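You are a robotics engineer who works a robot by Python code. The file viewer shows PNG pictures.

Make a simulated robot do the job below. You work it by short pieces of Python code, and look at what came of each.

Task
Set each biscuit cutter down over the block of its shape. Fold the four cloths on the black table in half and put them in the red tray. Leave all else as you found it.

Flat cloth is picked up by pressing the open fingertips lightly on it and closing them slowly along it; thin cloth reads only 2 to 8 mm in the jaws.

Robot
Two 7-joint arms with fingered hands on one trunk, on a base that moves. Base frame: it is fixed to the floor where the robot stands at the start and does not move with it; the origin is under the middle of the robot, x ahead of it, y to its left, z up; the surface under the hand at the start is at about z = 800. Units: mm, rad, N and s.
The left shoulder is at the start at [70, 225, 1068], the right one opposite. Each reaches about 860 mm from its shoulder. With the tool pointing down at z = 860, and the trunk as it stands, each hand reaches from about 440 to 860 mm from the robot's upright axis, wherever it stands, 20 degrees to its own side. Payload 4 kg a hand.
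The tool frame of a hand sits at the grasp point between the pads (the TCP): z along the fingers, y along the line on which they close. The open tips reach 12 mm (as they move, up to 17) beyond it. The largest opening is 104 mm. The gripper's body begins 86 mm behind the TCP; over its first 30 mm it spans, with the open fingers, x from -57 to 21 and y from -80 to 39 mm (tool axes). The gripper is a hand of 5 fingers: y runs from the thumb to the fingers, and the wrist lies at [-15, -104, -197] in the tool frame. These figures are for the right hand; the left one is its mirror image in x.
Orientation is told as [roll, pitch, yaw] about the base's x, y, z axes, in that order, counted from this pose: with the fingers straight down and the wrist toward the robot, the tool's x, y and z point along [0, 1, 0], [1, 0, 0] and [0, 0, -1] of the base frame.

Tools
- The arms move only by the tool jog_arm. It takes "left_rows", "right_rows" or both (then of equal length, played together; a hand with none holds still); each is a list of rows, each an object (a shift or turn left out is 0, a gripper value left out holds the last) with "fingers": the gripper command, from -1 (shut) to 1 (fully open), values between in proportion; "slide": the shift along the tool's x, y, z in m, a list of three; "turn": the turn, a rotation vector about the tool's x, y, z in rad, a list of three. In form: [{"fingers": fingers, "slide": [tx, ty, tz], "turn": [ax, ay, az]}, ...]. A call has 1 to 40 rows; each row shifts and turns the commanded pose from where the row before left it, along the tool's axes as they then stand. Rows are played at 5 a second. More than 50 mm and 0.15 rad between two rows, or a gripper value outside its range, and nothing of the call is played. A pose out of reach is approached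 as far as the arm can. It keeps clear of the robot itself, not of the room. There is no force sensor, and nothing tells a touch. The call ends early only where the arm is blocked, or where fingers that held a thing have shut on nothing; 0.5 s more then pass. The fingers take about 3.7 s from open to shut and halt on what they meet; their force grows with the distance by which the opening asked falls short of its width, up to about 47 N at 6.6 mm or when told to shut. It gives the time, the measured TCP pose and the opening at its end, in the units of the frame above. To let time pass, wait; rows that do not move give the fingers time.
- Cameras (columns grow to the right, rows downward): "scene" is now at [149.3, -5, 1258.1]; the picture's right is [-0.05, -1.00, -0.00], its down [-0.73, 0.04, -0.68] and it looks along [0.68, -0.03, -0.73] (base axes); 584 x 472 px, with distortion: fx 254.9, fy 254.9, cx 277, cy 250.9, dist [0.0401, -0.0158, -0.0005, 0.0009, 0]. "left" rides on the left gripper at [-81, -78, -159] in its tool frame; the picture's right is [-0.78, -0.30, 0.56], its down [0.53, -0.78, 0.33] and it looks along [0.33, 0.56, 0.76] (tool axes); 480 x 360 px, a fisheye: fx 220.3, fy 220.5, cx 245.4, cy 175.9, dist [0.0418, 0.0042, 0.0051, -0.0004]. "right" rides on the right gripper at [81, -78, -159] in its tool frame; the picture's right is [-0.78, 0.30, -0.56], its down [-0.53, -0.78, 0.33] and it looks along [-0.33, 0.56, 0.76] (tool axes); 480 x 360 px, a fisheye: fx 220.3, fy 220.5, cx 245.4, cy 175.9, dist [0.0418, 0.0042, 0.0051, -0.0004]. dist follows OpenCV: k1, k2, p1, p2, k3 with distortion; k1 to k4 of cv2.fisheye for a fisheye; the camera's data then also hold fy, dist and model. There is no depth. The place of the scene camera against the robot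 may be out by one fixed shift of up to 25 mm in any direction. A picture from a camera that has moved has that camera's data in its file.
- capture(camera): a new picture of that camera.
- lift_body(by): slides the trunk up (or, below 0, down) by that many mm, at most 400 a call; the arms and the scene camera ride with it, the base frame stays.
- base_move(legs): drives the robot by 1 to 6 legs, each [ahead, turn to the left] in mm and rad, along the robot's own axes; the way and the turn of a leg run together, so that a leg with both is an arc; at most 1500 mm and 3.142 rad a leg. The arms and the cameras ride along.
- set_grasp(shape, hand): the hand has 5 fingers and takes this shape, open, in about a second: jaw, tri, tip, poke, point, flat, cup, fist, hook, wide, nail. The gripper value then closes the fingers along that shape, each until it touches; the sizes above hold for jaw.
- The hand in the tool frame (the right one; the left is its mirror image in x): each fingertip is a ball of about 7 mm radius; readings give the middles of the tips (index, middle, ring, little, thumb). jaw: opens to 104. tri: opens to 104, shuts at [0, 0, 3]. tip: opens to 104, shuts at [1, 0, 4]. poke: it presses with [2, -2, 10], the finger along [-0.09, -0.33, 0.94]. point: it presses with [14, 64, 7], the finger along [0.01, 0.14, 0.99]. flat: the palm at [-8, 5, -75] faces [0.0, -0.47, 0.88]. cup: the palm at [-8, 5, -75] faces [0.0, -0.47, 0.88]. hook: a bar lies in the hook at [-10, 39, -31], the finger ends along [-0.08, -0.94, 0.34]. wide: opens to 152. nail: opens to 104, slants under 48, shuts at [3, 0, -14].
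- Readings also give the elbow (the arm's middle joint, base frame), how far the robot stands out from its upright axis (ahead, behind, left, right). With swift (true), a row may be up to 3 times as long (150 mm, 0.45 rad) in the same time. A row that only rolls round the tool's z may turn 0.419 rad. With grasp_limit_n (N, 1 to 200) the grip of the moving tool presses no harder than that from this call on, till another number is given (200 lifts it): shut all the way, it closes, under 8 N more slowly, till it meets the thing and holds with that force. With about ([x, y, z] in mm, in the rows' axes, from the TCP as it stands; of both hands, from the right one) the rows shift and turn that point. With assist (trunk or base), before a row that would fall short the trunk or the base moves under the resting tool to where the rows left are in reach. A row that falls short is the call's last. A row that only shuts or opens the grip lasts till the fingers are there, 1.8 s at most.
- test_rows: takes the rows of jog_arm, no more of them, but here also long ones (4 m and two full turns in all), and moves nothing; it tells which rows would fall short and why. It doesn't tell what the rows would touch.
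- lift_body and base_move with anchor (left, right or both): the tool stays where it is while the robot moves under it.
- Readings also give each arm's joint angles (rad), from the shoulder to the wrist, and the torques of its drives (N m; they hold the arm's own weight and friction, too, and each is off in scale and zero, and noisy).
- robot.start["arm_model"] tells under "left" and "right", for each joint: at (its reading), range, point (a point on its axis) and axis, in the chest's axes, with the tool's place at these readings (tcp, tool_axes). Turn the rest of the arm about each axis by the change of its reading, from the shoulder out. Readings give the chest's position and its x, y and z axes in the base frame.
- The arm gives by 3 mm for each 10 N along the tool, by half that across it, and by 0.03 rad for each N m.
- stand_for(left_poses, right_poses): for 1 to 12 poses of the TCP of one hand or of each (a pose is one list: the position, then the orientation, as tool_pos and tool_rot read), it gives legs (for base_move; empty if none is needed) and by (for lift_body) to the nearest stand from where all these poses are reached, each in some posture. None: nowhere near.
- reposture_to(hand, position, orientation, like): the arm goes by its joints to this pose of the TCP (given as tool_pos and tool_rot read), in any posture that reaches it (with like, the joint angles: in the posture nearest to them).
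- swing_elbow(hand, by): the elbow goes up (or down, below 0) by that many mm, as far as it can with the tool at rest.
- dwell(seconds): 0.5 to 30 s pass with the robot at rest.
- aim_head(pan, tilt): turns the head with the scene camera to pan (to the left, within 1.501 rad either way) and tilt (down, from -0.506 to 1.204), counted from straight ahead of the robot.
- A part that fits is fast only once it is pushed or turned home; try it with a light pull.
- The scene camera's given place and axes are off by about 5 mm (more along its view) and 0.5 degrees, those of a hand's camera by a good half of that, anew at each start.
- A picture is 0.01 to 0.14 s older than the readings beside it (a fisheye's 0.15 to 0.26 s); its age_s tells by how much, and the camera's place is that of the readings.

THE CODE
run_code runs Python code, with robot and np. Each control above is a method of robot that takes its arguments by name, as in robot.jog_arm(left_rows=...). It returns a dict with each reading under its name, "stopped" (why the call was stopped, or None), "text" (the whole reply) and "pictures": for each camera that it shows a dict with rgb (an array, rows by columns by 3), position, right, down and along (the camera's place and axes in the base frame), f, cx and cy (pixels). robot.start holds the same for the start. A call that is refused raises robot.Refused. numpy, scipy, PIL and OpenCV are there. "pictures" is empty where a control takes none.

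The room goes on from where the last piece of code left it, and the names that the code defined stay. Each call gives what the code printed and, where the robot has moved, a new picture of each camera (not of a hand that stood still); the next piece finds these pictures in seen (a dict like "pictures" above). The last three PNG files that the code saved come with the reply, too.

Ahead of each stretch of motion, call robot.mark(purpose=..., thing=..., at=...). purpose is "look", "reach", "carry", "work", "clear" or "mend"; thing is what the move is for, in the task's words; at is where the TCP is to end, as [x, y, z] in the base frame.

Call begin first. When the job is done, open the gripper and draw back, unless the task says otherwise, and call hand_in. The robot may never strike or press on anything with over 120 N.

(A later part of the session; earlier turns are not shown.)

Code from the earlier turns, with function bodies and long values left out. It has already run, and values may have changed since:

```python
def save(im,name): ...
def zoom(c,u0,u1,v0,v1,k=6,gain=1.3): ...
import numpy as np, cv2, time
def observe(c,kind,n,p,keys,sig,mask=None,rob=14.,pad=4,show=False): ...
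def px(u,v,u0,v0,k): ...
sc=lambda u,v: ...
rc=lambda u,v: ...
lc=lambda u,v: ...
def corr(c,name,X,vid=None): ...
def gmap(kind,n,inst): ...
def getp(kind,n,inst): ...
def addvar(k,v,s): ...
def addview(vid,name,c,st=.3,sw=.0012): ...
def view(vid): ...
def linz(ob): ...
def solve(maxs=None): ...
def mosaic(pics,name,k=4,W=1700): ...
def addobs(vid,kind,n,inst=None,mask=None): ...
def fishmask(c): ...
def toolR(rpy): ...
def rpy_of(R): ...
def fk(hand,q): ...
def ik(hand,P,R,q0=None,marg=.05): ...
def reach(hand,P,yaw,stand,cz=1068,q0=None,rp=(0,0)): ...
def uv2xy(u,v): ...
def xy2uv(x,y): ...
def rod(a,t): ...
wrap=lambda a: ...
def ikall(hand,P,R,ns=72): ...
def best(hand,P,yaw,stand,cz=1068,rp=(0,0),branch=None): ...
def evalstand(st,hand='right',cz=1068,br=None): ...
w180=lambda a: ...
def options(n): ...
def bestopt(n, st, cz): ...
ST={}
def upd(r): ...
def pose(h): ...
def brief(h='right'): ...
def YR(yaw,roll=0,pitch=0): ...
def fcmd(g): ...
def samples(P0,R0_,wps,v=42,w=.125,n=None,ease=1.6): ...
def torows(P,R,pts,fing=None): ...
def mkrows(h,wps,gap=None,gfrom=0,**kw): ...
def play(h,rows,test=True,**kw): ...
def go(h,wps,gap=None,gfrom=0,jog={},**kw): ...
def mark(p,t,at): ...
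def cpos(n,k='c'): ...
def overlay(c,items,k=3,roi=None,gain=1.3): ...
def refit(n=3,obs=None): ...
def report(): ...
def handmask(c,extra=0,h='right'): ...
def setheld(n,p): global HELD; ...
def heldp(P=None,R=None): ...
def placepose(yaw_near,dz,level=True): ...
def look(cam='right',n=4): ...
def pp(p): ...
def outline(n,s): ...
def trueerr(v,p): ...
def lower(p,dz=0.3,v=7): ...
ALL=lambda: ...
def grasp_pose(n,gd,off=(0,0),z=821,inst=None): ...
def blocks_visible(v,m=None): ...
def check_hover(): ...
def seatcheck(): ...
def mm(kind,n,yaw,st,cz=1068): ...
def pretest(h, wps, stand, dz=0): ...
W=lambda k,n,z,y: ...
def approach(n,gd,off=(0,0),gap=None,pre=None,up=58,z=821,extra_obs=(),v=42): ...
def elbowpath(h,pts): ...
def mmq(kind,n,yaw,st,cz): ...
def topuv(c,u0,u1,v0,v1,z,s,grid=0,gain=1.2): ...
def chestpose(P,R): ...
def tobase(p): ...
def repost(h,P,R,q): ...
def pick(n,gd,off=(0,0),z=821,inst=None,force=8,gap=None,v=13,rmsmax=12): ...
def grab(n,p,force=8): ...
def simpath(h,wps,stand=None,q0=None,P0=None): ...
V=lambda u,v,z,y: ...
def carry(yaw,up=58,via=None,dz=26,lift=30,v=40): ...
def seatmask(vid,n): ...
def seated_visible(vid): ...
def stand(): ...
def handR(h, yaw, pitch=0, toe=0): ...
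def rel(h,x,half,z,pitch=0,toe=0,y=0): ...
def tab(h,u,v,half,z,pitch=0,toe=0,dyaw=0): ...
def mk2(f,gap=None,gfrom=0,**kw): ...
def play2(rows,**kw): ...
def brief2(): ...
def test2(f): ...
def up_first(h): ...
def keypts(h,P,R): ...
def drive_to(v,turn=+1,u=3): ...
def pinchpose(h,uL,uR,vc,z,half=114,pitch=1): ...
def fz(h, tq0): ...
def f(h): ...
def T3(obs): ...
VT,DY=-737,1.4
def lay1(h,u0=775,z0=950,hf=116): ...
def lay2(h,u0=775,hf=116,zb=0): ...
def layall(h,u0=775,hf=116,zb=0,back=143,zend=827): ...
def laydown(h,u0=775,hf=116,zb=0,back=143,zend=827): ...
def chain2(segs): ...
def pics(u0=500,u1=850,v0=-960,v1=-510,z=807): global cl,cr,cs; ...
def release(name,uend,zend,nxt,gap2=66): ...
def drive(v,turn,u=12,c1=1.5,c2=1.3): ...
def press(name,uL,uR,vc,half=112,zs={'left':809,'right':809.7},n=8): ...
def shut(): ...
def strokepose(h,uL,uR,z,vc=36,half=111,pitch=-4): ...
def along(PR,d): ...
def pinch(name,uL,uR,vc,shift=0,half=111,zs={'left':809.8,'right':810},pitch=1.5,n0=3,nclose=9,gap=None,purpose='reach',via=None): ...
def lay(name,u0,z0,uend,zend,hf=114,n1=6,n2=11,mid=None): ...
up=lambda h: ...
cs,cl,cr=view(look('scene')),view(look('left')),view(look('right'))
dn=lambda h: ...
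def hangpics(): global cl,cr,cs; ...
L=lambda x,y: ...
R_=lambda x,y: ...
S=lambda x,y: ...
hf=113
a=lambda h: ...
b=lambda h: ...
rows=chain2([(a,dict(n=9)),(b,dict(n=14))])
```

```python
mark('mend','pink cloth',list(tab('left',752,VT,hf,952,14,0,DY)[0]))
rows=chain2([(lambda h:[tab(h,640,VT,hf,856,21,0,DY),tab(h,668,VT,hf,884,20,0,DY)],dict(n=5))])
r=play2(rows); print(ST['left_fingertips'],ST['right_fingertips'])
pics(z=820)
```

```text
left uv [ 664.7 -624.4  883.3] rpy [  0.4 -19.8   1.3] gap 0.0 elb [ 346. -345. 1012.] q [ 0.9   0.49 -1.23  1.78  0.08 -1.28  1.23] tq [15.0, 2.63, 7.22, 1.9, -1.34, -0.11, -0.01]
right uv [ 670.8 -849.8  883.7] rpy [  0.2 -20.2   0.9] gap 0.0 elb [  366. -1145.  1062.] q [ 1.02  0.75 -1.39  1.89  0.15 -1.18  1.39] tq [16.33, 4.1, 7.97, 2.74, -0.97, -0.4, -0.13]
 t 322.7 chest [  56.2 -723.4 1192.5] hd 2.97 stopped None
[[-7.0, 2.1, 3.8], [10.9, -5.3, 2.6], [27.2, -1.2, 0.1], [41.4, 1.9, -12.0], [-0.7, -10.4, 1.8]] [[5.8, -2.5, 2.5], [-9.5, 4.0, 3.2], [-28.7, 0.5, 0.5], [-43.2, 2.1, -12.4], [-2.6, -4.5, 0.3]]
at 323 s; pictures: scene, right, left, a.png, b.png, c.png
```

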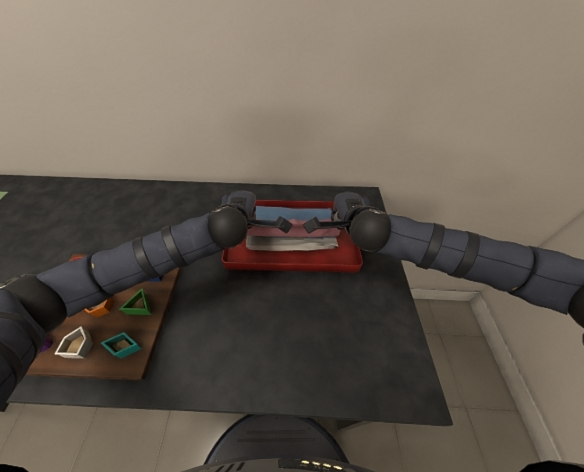

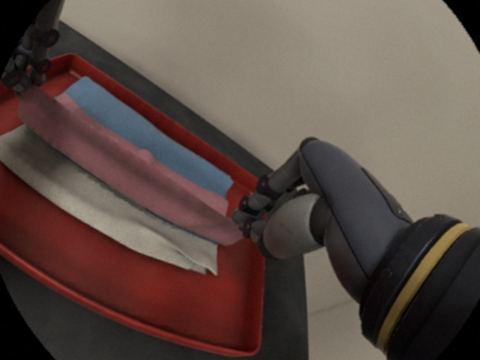

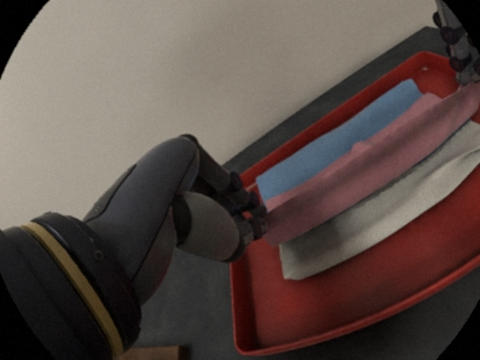

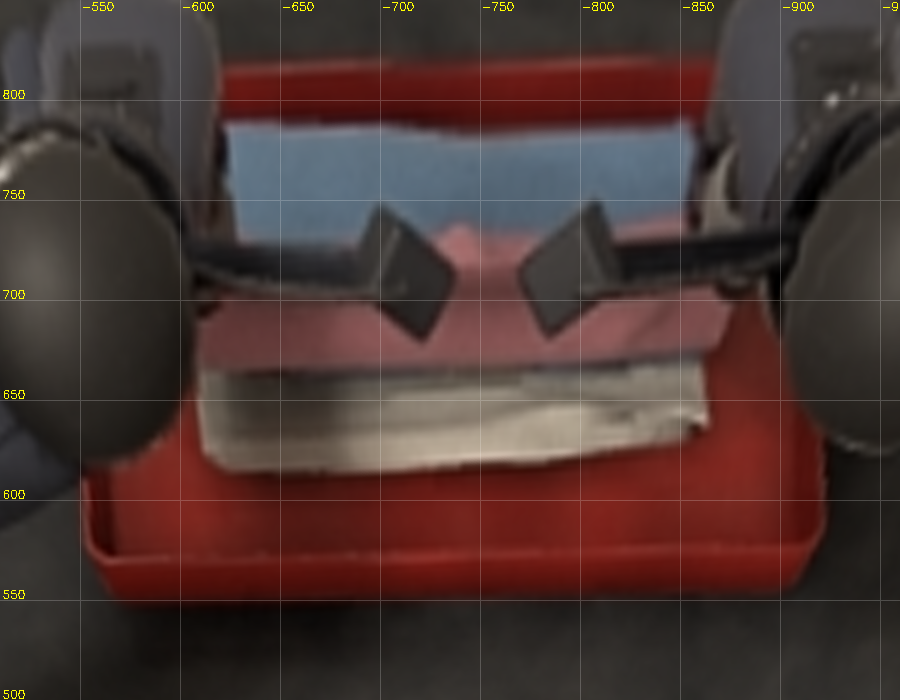

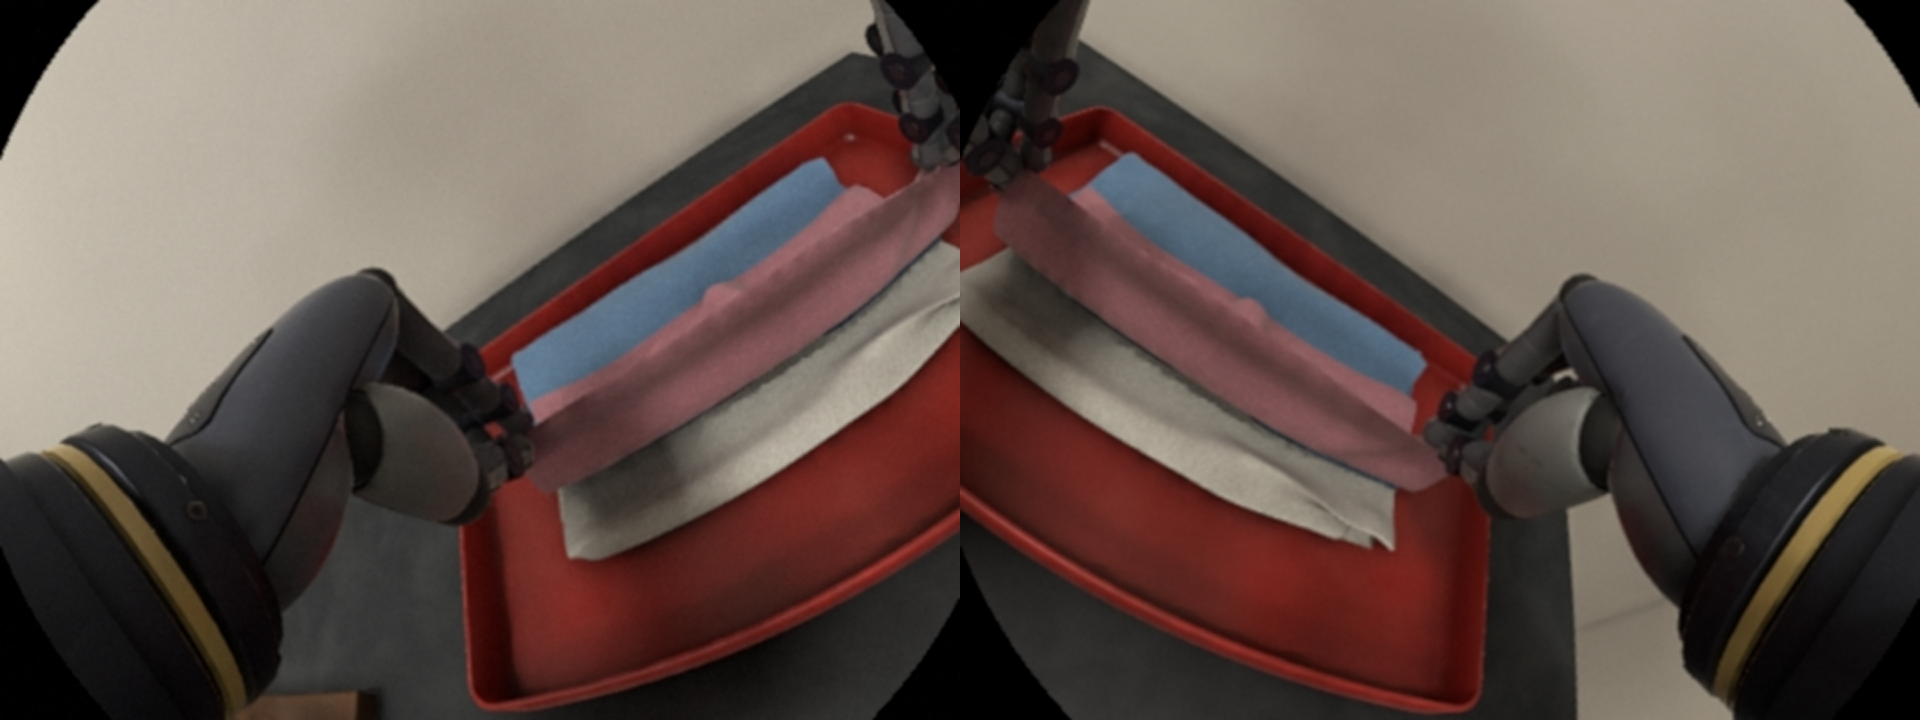

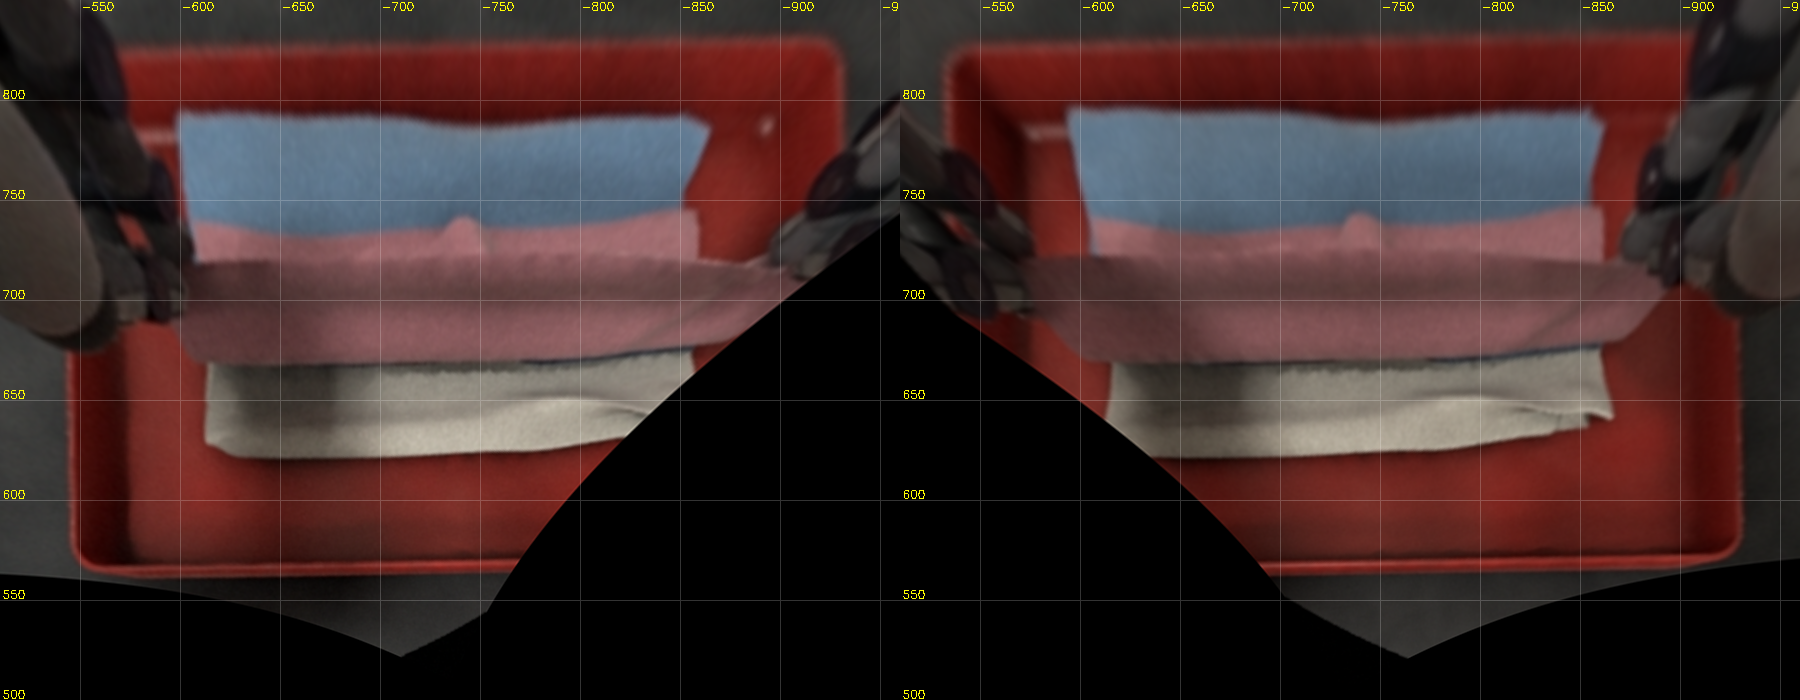

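```python
a=lambda h:[tab(h,712,VT,hf,925,17,0,DY),tab(h,742,VT,hf,950,14,0,DY),tab(h,754,VT,hf,953,13,0,DY)]
rows=chain2([(a,dict(n=8))])
r=play2(rows); print(ST['left_fingertips'],ST['right_fingertips'])
cs,cl,cr=view(look('scene')),view(look('left')),view(look('right'))
save(zoom(cs,215,365,150,265,9,1.5),'a')
save(np.hstack([zoom(cl,230,480,50,290,4,1.4),zoom(cr,0,250,50,290,4,1.4)]),'b')
```

```text
left uv [ 750.7 -624.2  954.2] rpy [ -0.3 -13.1   1.3] gap 0.0 elb [ 400. -384. 1068.] q [ 1.14  0.35 -1.13  1.44  0.42 -1.24  0.97] tq [18.28, 2.1, 6.9, 1.18, -1.2, 0.17, 0.04]
right uv [ 757.2 -849.4  953. ] rpy [ -0.1 -12.6   1.6] gap 0.0 elb [  414. -1106.  1112.] q [ 1.26  0.62 -1.32  1.55  0.58 -1.13  1.06] tq [20.01, 2.7, 8.06, 1.61, -0.93, 0.0, -0.17]
 t 324.7 chest [  56.  -723.3 1192.8] hd 2.97 stopped None
[[-7.0, 2.1, 3.8], [10.9, -5.3, 2.6], [27.2, -1.2, 0.1], [41.4, 1.9, -12.0], [-0.7, -10.4, 1.8]] [[5.8, -2.5, 2.5], [-9.5, 4.0, 3.2], [-28.7, 0.5, 0.5], [-43.2, 2.1, -12.4], [-2.6, -4.5, 0.3]]
at 326 s; pictures: scene, right, left, a.png, b.png
```

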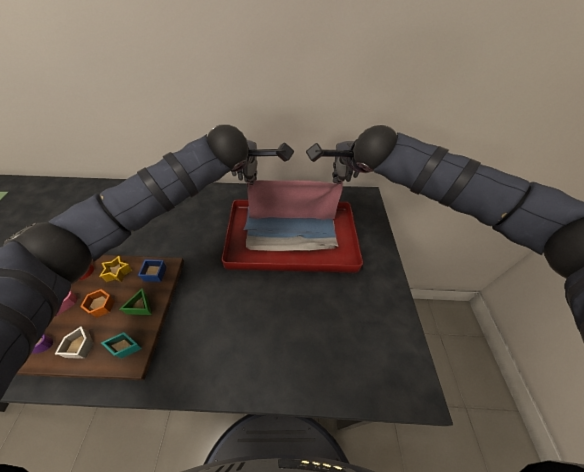

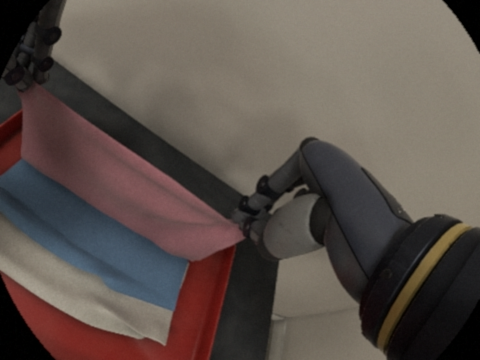

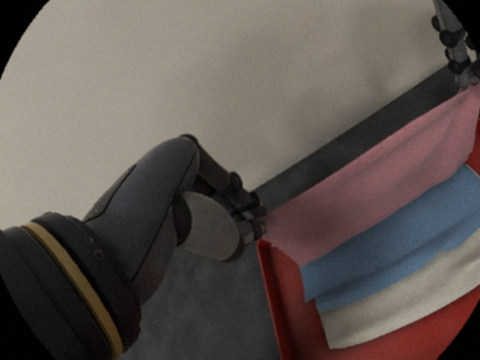

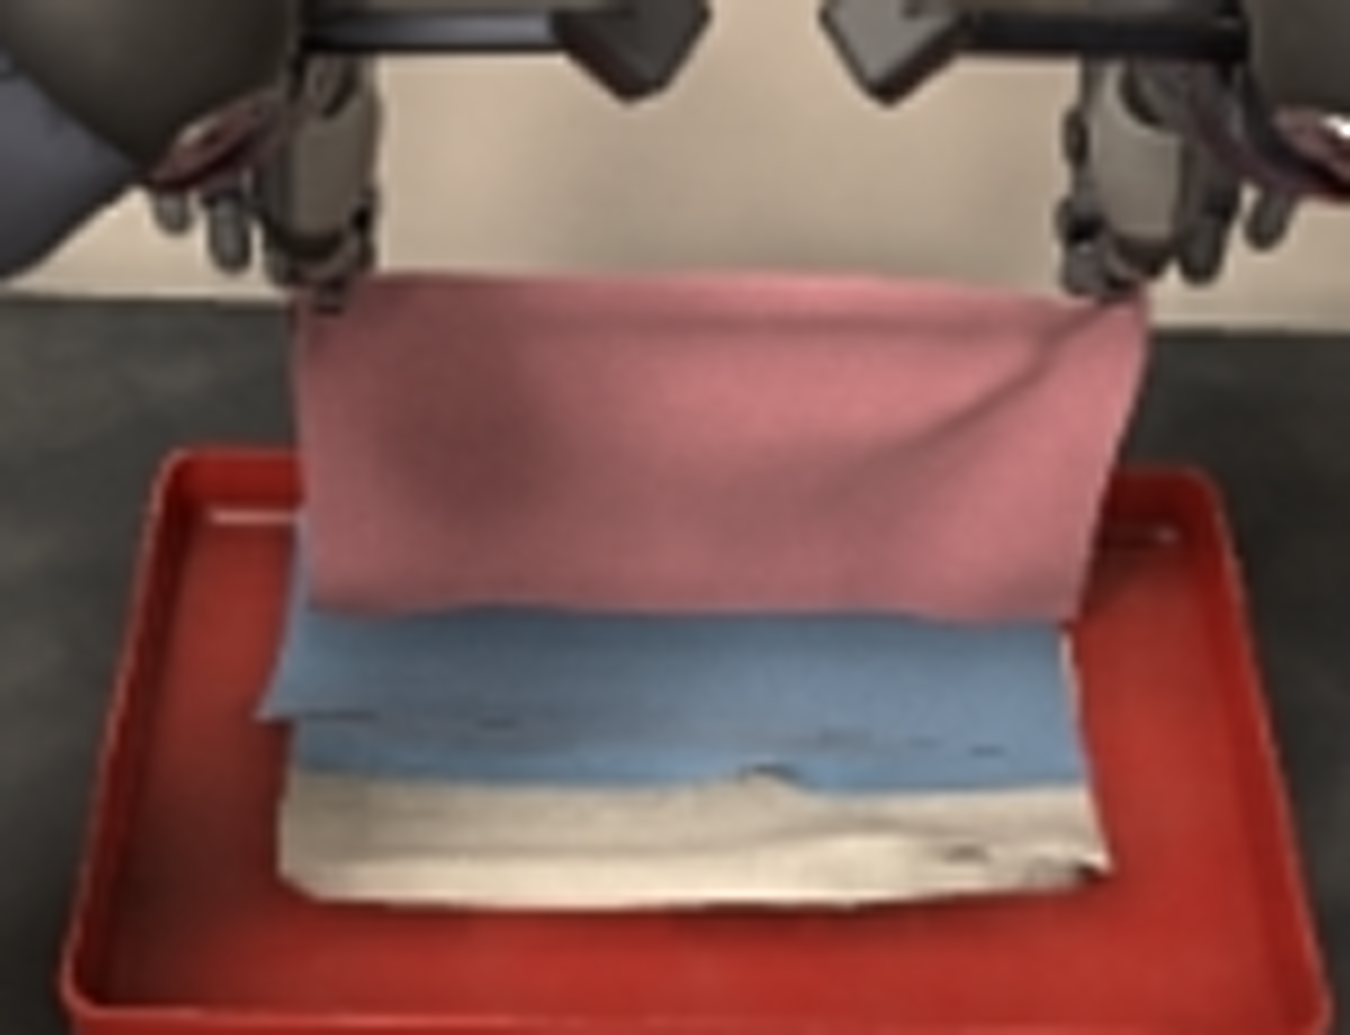

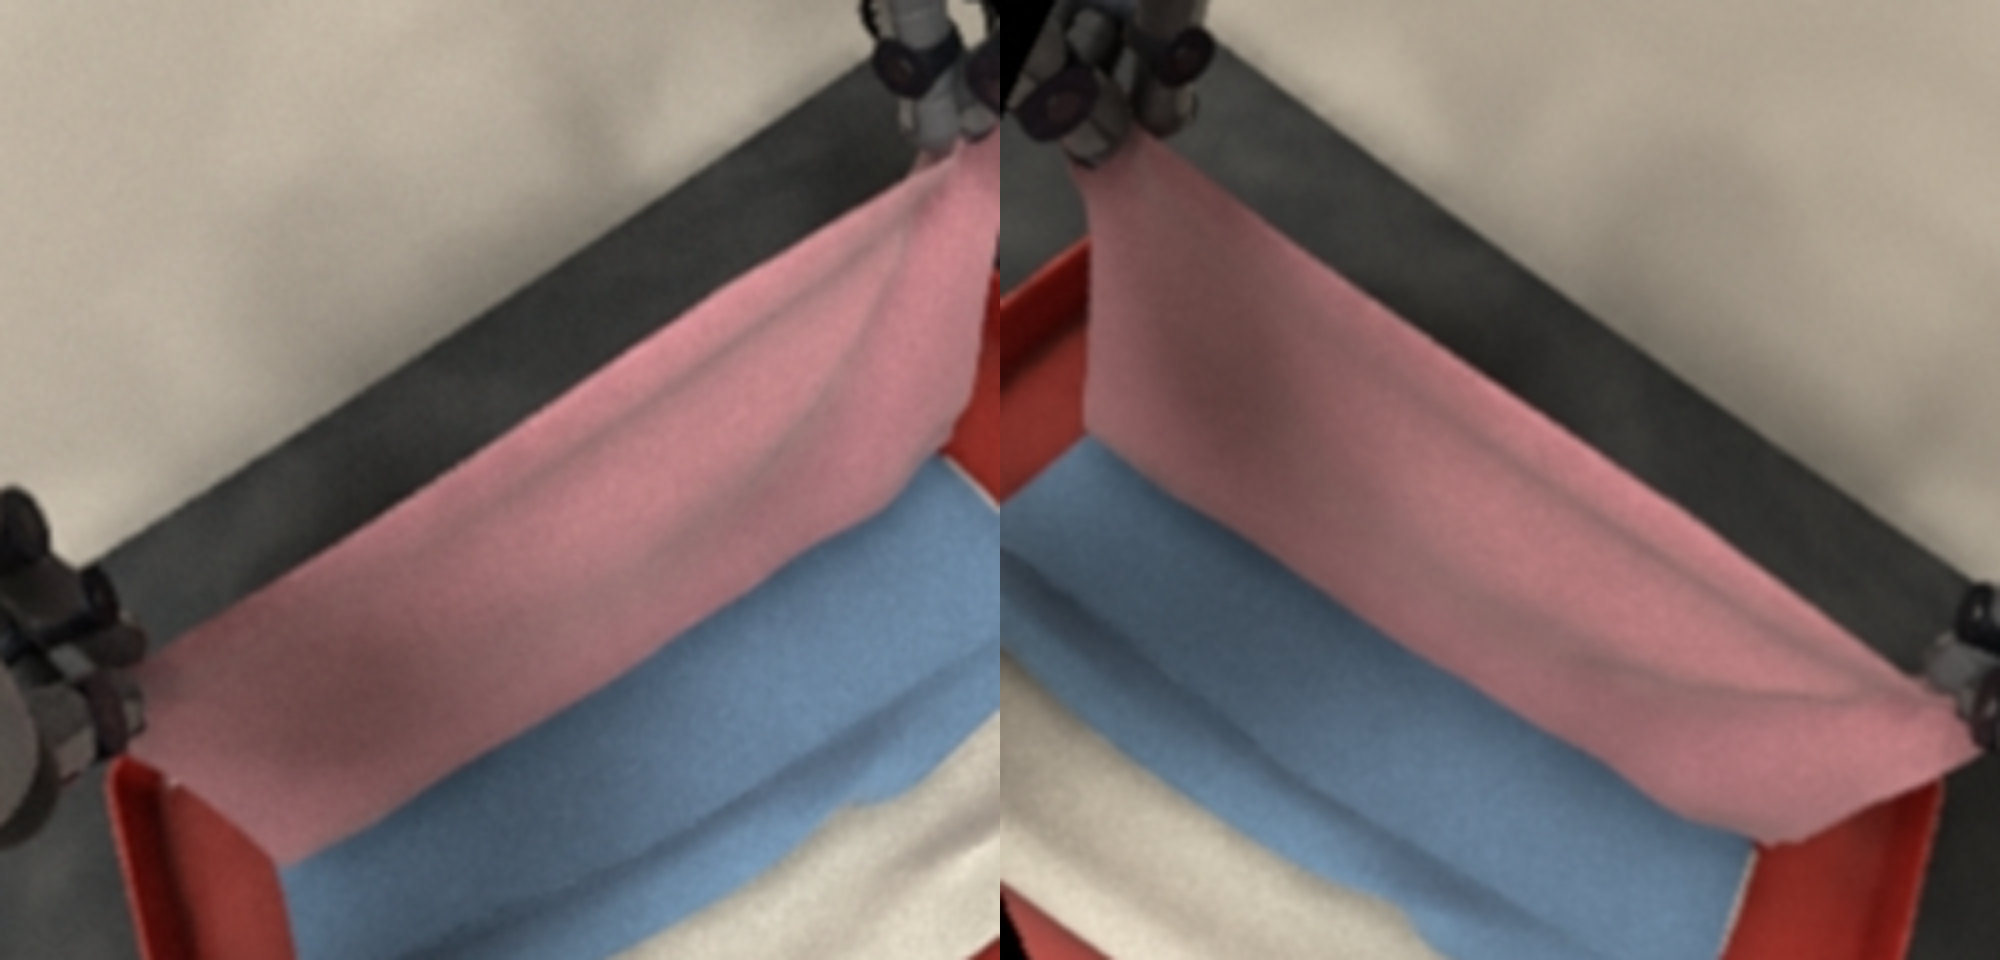

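```python
mark('carry','pink cloth',list(tab('left',643,VT,hf,838,22,0,DY)[0]))
b=lambda h:[tab(h,751,VT,hf,940,13,0,DY),tab(h,742,VT,hf,926,14,0,DY),tab(h,692,VT,hf,880,18,0,DY),tab(h,643,VT,hf,838,22,0,DY)]
rows=chain2([(b,dict(n=13))])
r=play2(rows); print(ST['left_fingertips'],ST['right_fingertips'])
pics(z=820)
save(np.hstack([zoom(cl,220,480,30,250,4,1.5),zoom(cr,0,270,30,250,4,1.5)]),'b')
```

```text
left uv [ 640.5 -623.6  836.8] rpy [  0.  -21.8   1.4] gap 0.0 elb [ 320. -341.  984.] q [ 0.78  0.51 -1.26  1.8  -0.09 -1.22  1.31] tq [13.82, 3.6, 6.19, 2.4, -1.27, -0.39, -0.06]
right uv [ 645.2 -849.9  837.7] rpy [  0.2 -22.    1.3] gap 0.0 elb [  346. -1147.  1035.] q [ 0.89  0.76 -1.41  1.9  -0.04 -1.15  1.48] tq [14.89, 5.21, 7.17, 2.96, -0.83, -0.61, -0.21]
 t 328.6 chest [  56.  -723.3 1192.4] hd 2.97 stopped None
[[-7.0, 2.1, 3.8], [10.9, -5.3, 2.6], [27.2, -1.2, 0.1], [41.4, 1.9, -12.0], [-0.7, -10.4, 1.8]] [[5.8, -2.5, 2.5], [-9.5, 4.0, 3.2], [-28.7, 0.5, 0.5], [-43.2, 2.1, -12.4], [-2.6, -4.5, 0.3]]
at 329 s; pictures: scene, right, left, a.png, c.png
```

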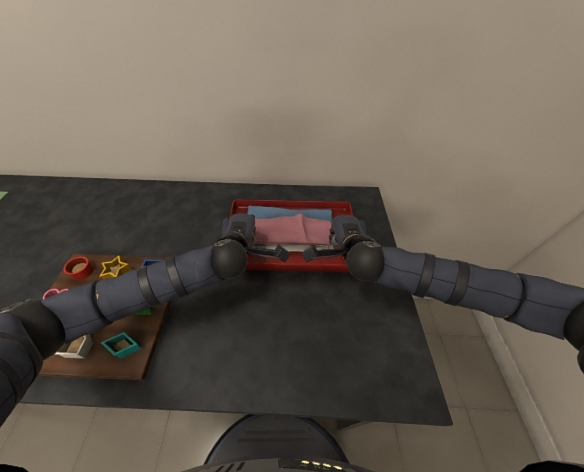

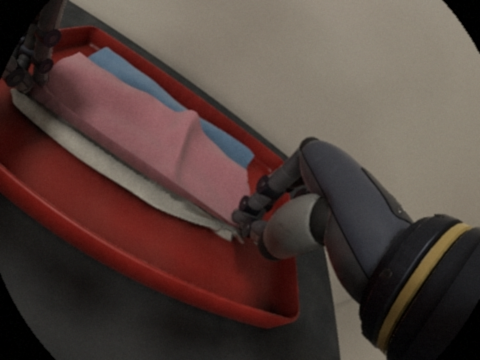

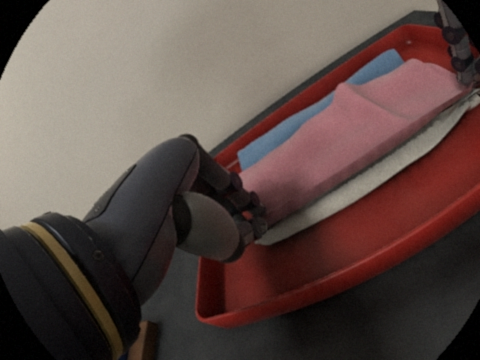

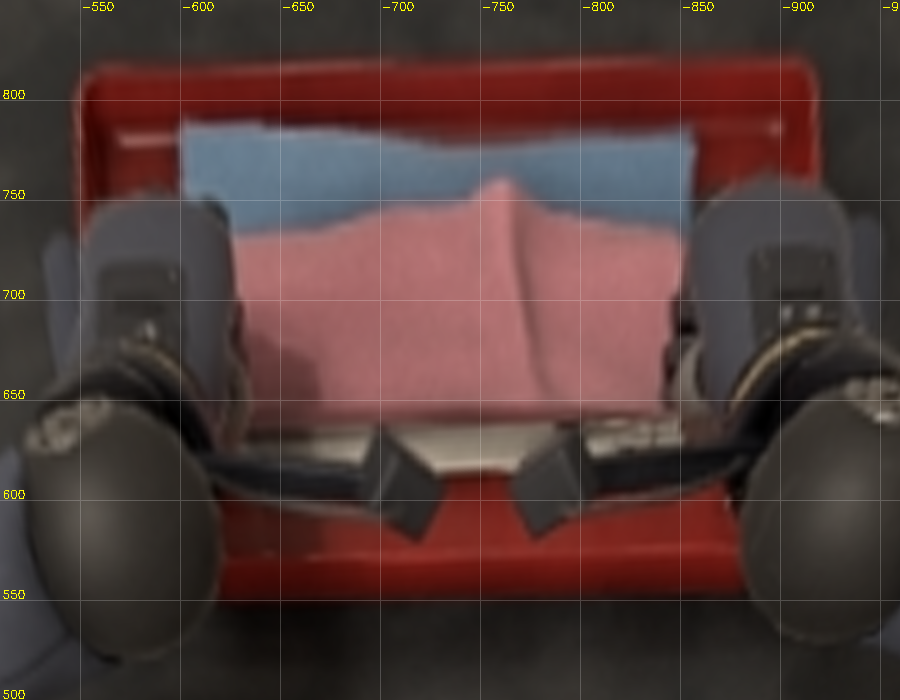

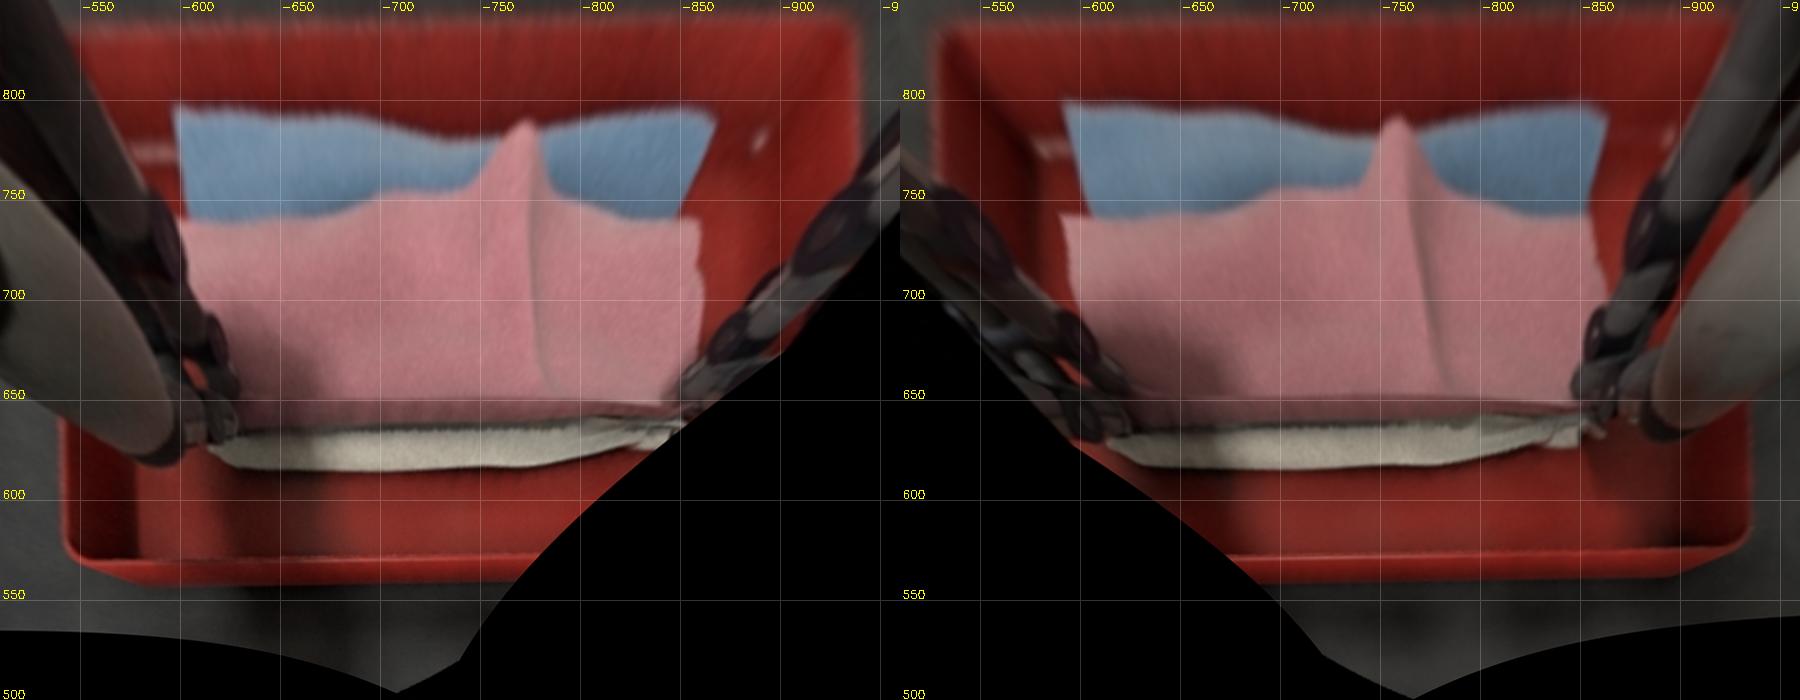

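```python
save(np.hstack([zoom(cl,220,290,135,205,12,1.6),zoom(cr,50,120,30,100,12,1.6)]),'a')
save(np.hstack([zoom(cl,380,450,35,105,12,1.6),zoom(cr,215,285,135,205,12,1.6)]),'b')
save(np.hstack([zoom(cl,220,480,30,260,4,1.5),zoom(cr,0,270,30,260,4,1.5)]),'c')
for n,o in [('L corner',[(cl,(239.5,173.5)),(cr,(78,52))]),('R corner',[(cl,(413,59)),(cr,(247.5,169.5))]),('wrinkle',[(cl,(341,83.5)),(cr,(193,111))])]:
    p,e=T3(o); print(n,p,np.round([np.linalg.norm(x) for x in e],1))
```

```text
L corner [ 711.8 -612.8  836.1] [0.4 0.4]
R corner [ 723.2 -848.8  829.8] [1.9 1.8]
wrinkle [ 727.  -759.1  849. ] [0.5 0.5]
at 329 s; pictures: a.png, b.png
```

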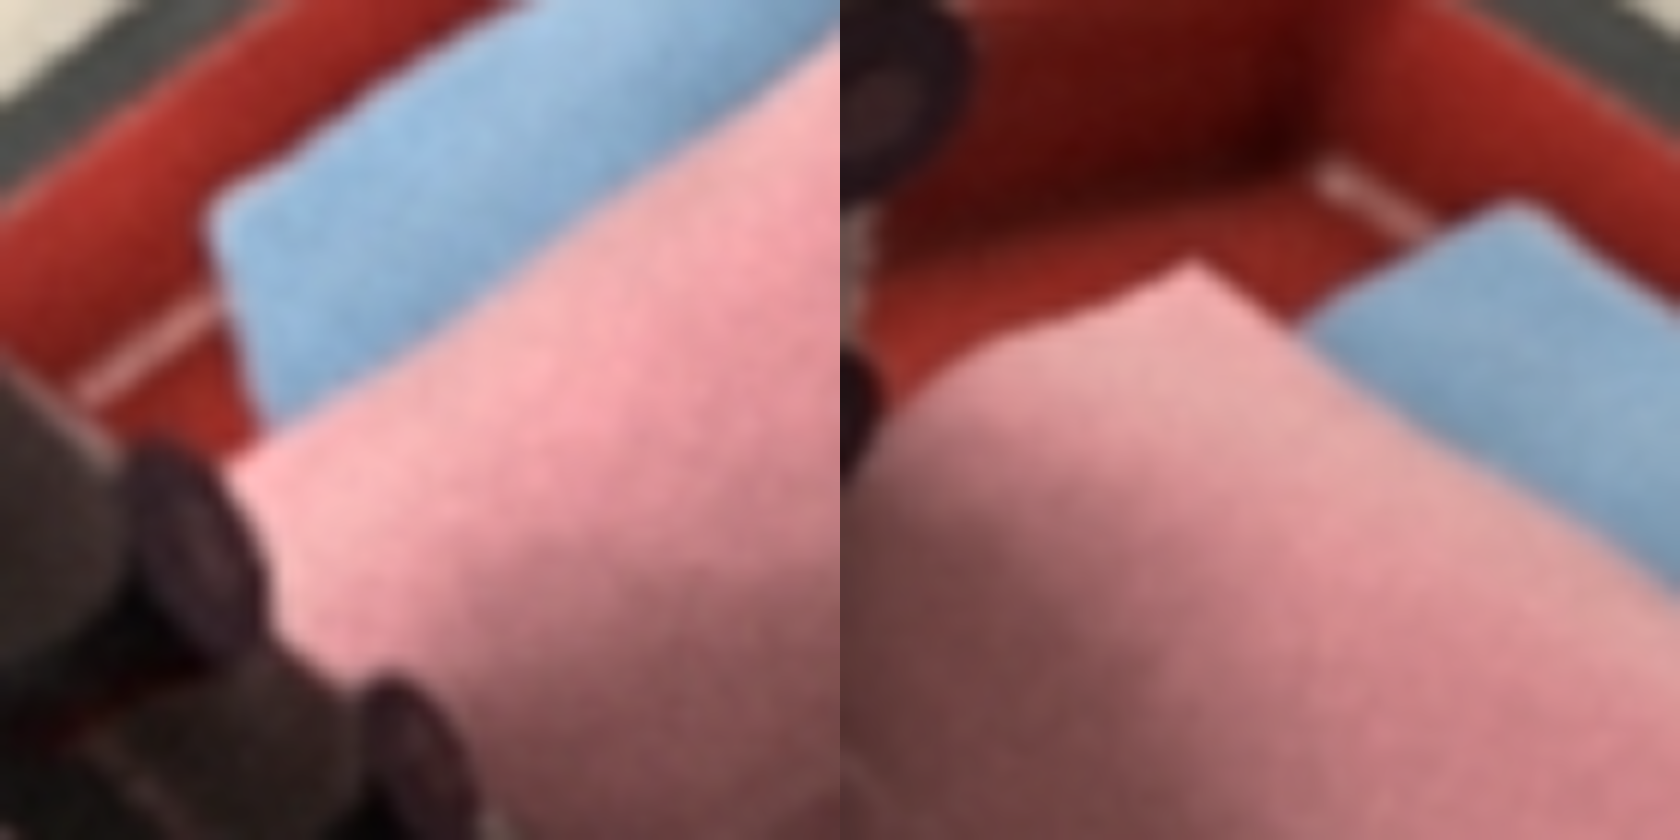

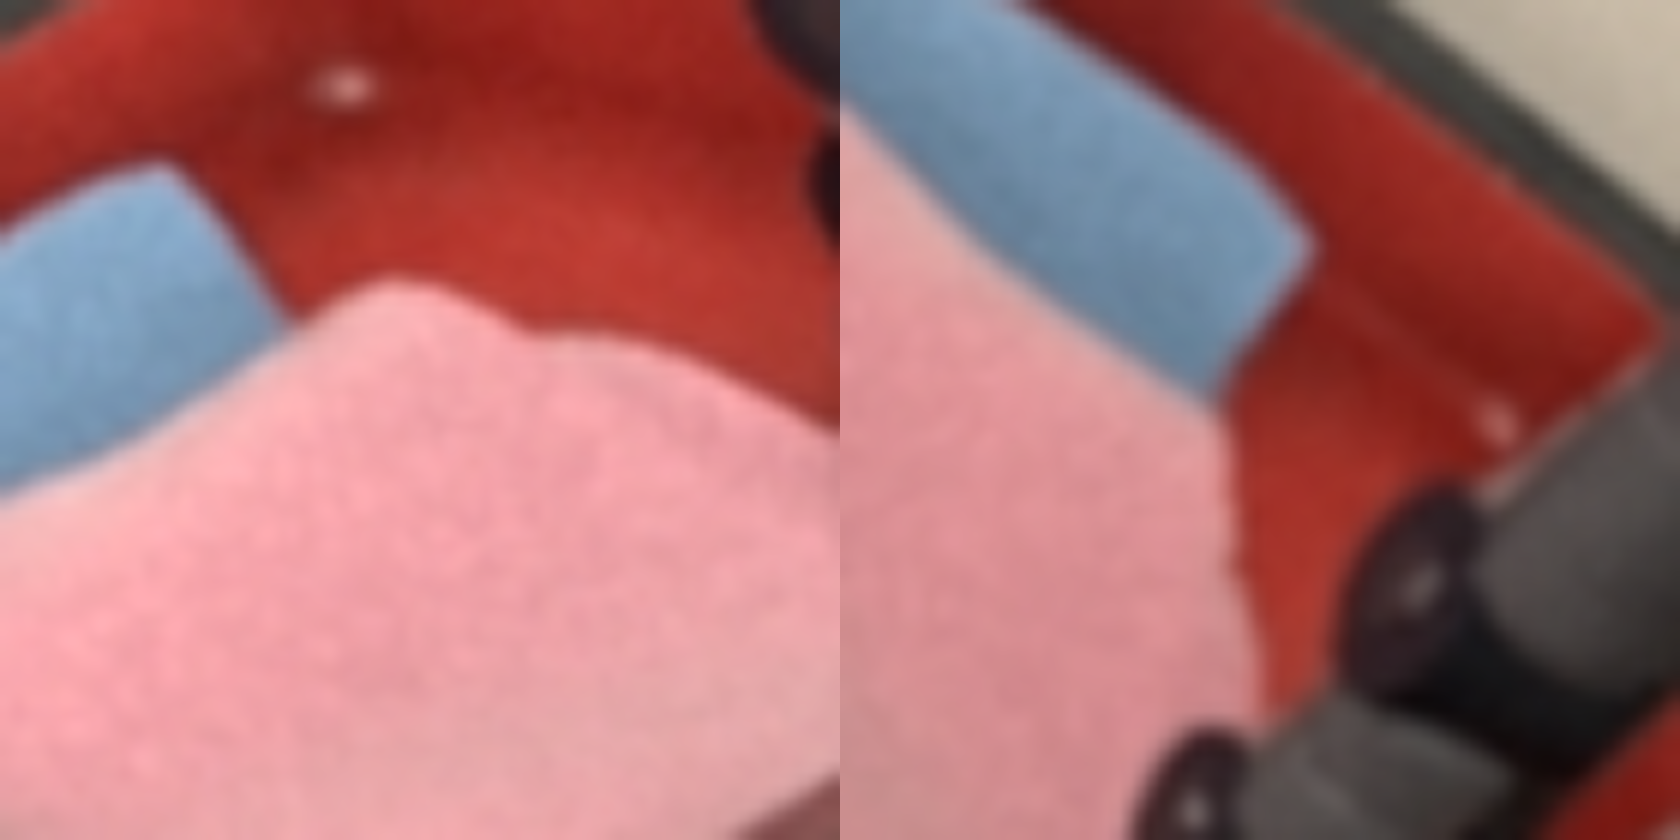

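```python
mark('carry','pink cloth',list(tab('left',622,VT,hf,834,13,0,DY)[0]))
rows=chain2([(lambda h:[tab(h,622,VT,hf+1,834,13,0,DY)],dict(n=5))])
r=play2(rows); print(ST['left_fingertips'],ST['right_fingertips'])
pics(z=820)
```

```text
left uv [ 619.2 -623.3  834.6] rpy [  0.  -13.5   1.4] gap 0.0 elb [ 326. -338.  993.] q [ 0.81  0.52 -1.25  1.83  0.1  -1.3   1.25] tq [14.22, 3.68, 6.89, 1.53, -1.1, -0.41, -0.11]
right uv [ 625.  -850.3  834. ] rpy [ -0.3 -13.1   1.7] gap 0.0 elb [  353. -1150.  1049.] q [ 0.95  0.77 -1.42  1.93  0.19 -1.2   1.4 ] tq [15.1, 5.91, 7.33, 2.57, -0.79, -0.57, -0.23]
 t 330.5 chest [  56.  -723.2 1192.4] hd 2.97 stopped None
[[-7.0, 2.1, 3.8], [10.9, -5.3, 2.6], [27.2, -1.2, 0.1], [41.4, 1.9, -12.0], [-0.7, -10.4, 1.8]] [[5.8, -2.5, 2.5], [-9.5, 4.0, 3.2], [-28.7, 0.5, 0.5], [-43.2, 2.1, -12.4], [-2.6, -4.5, 0.3]]
at 330 s; pictures: scene, right, left, a.png, b.png, c.png
```

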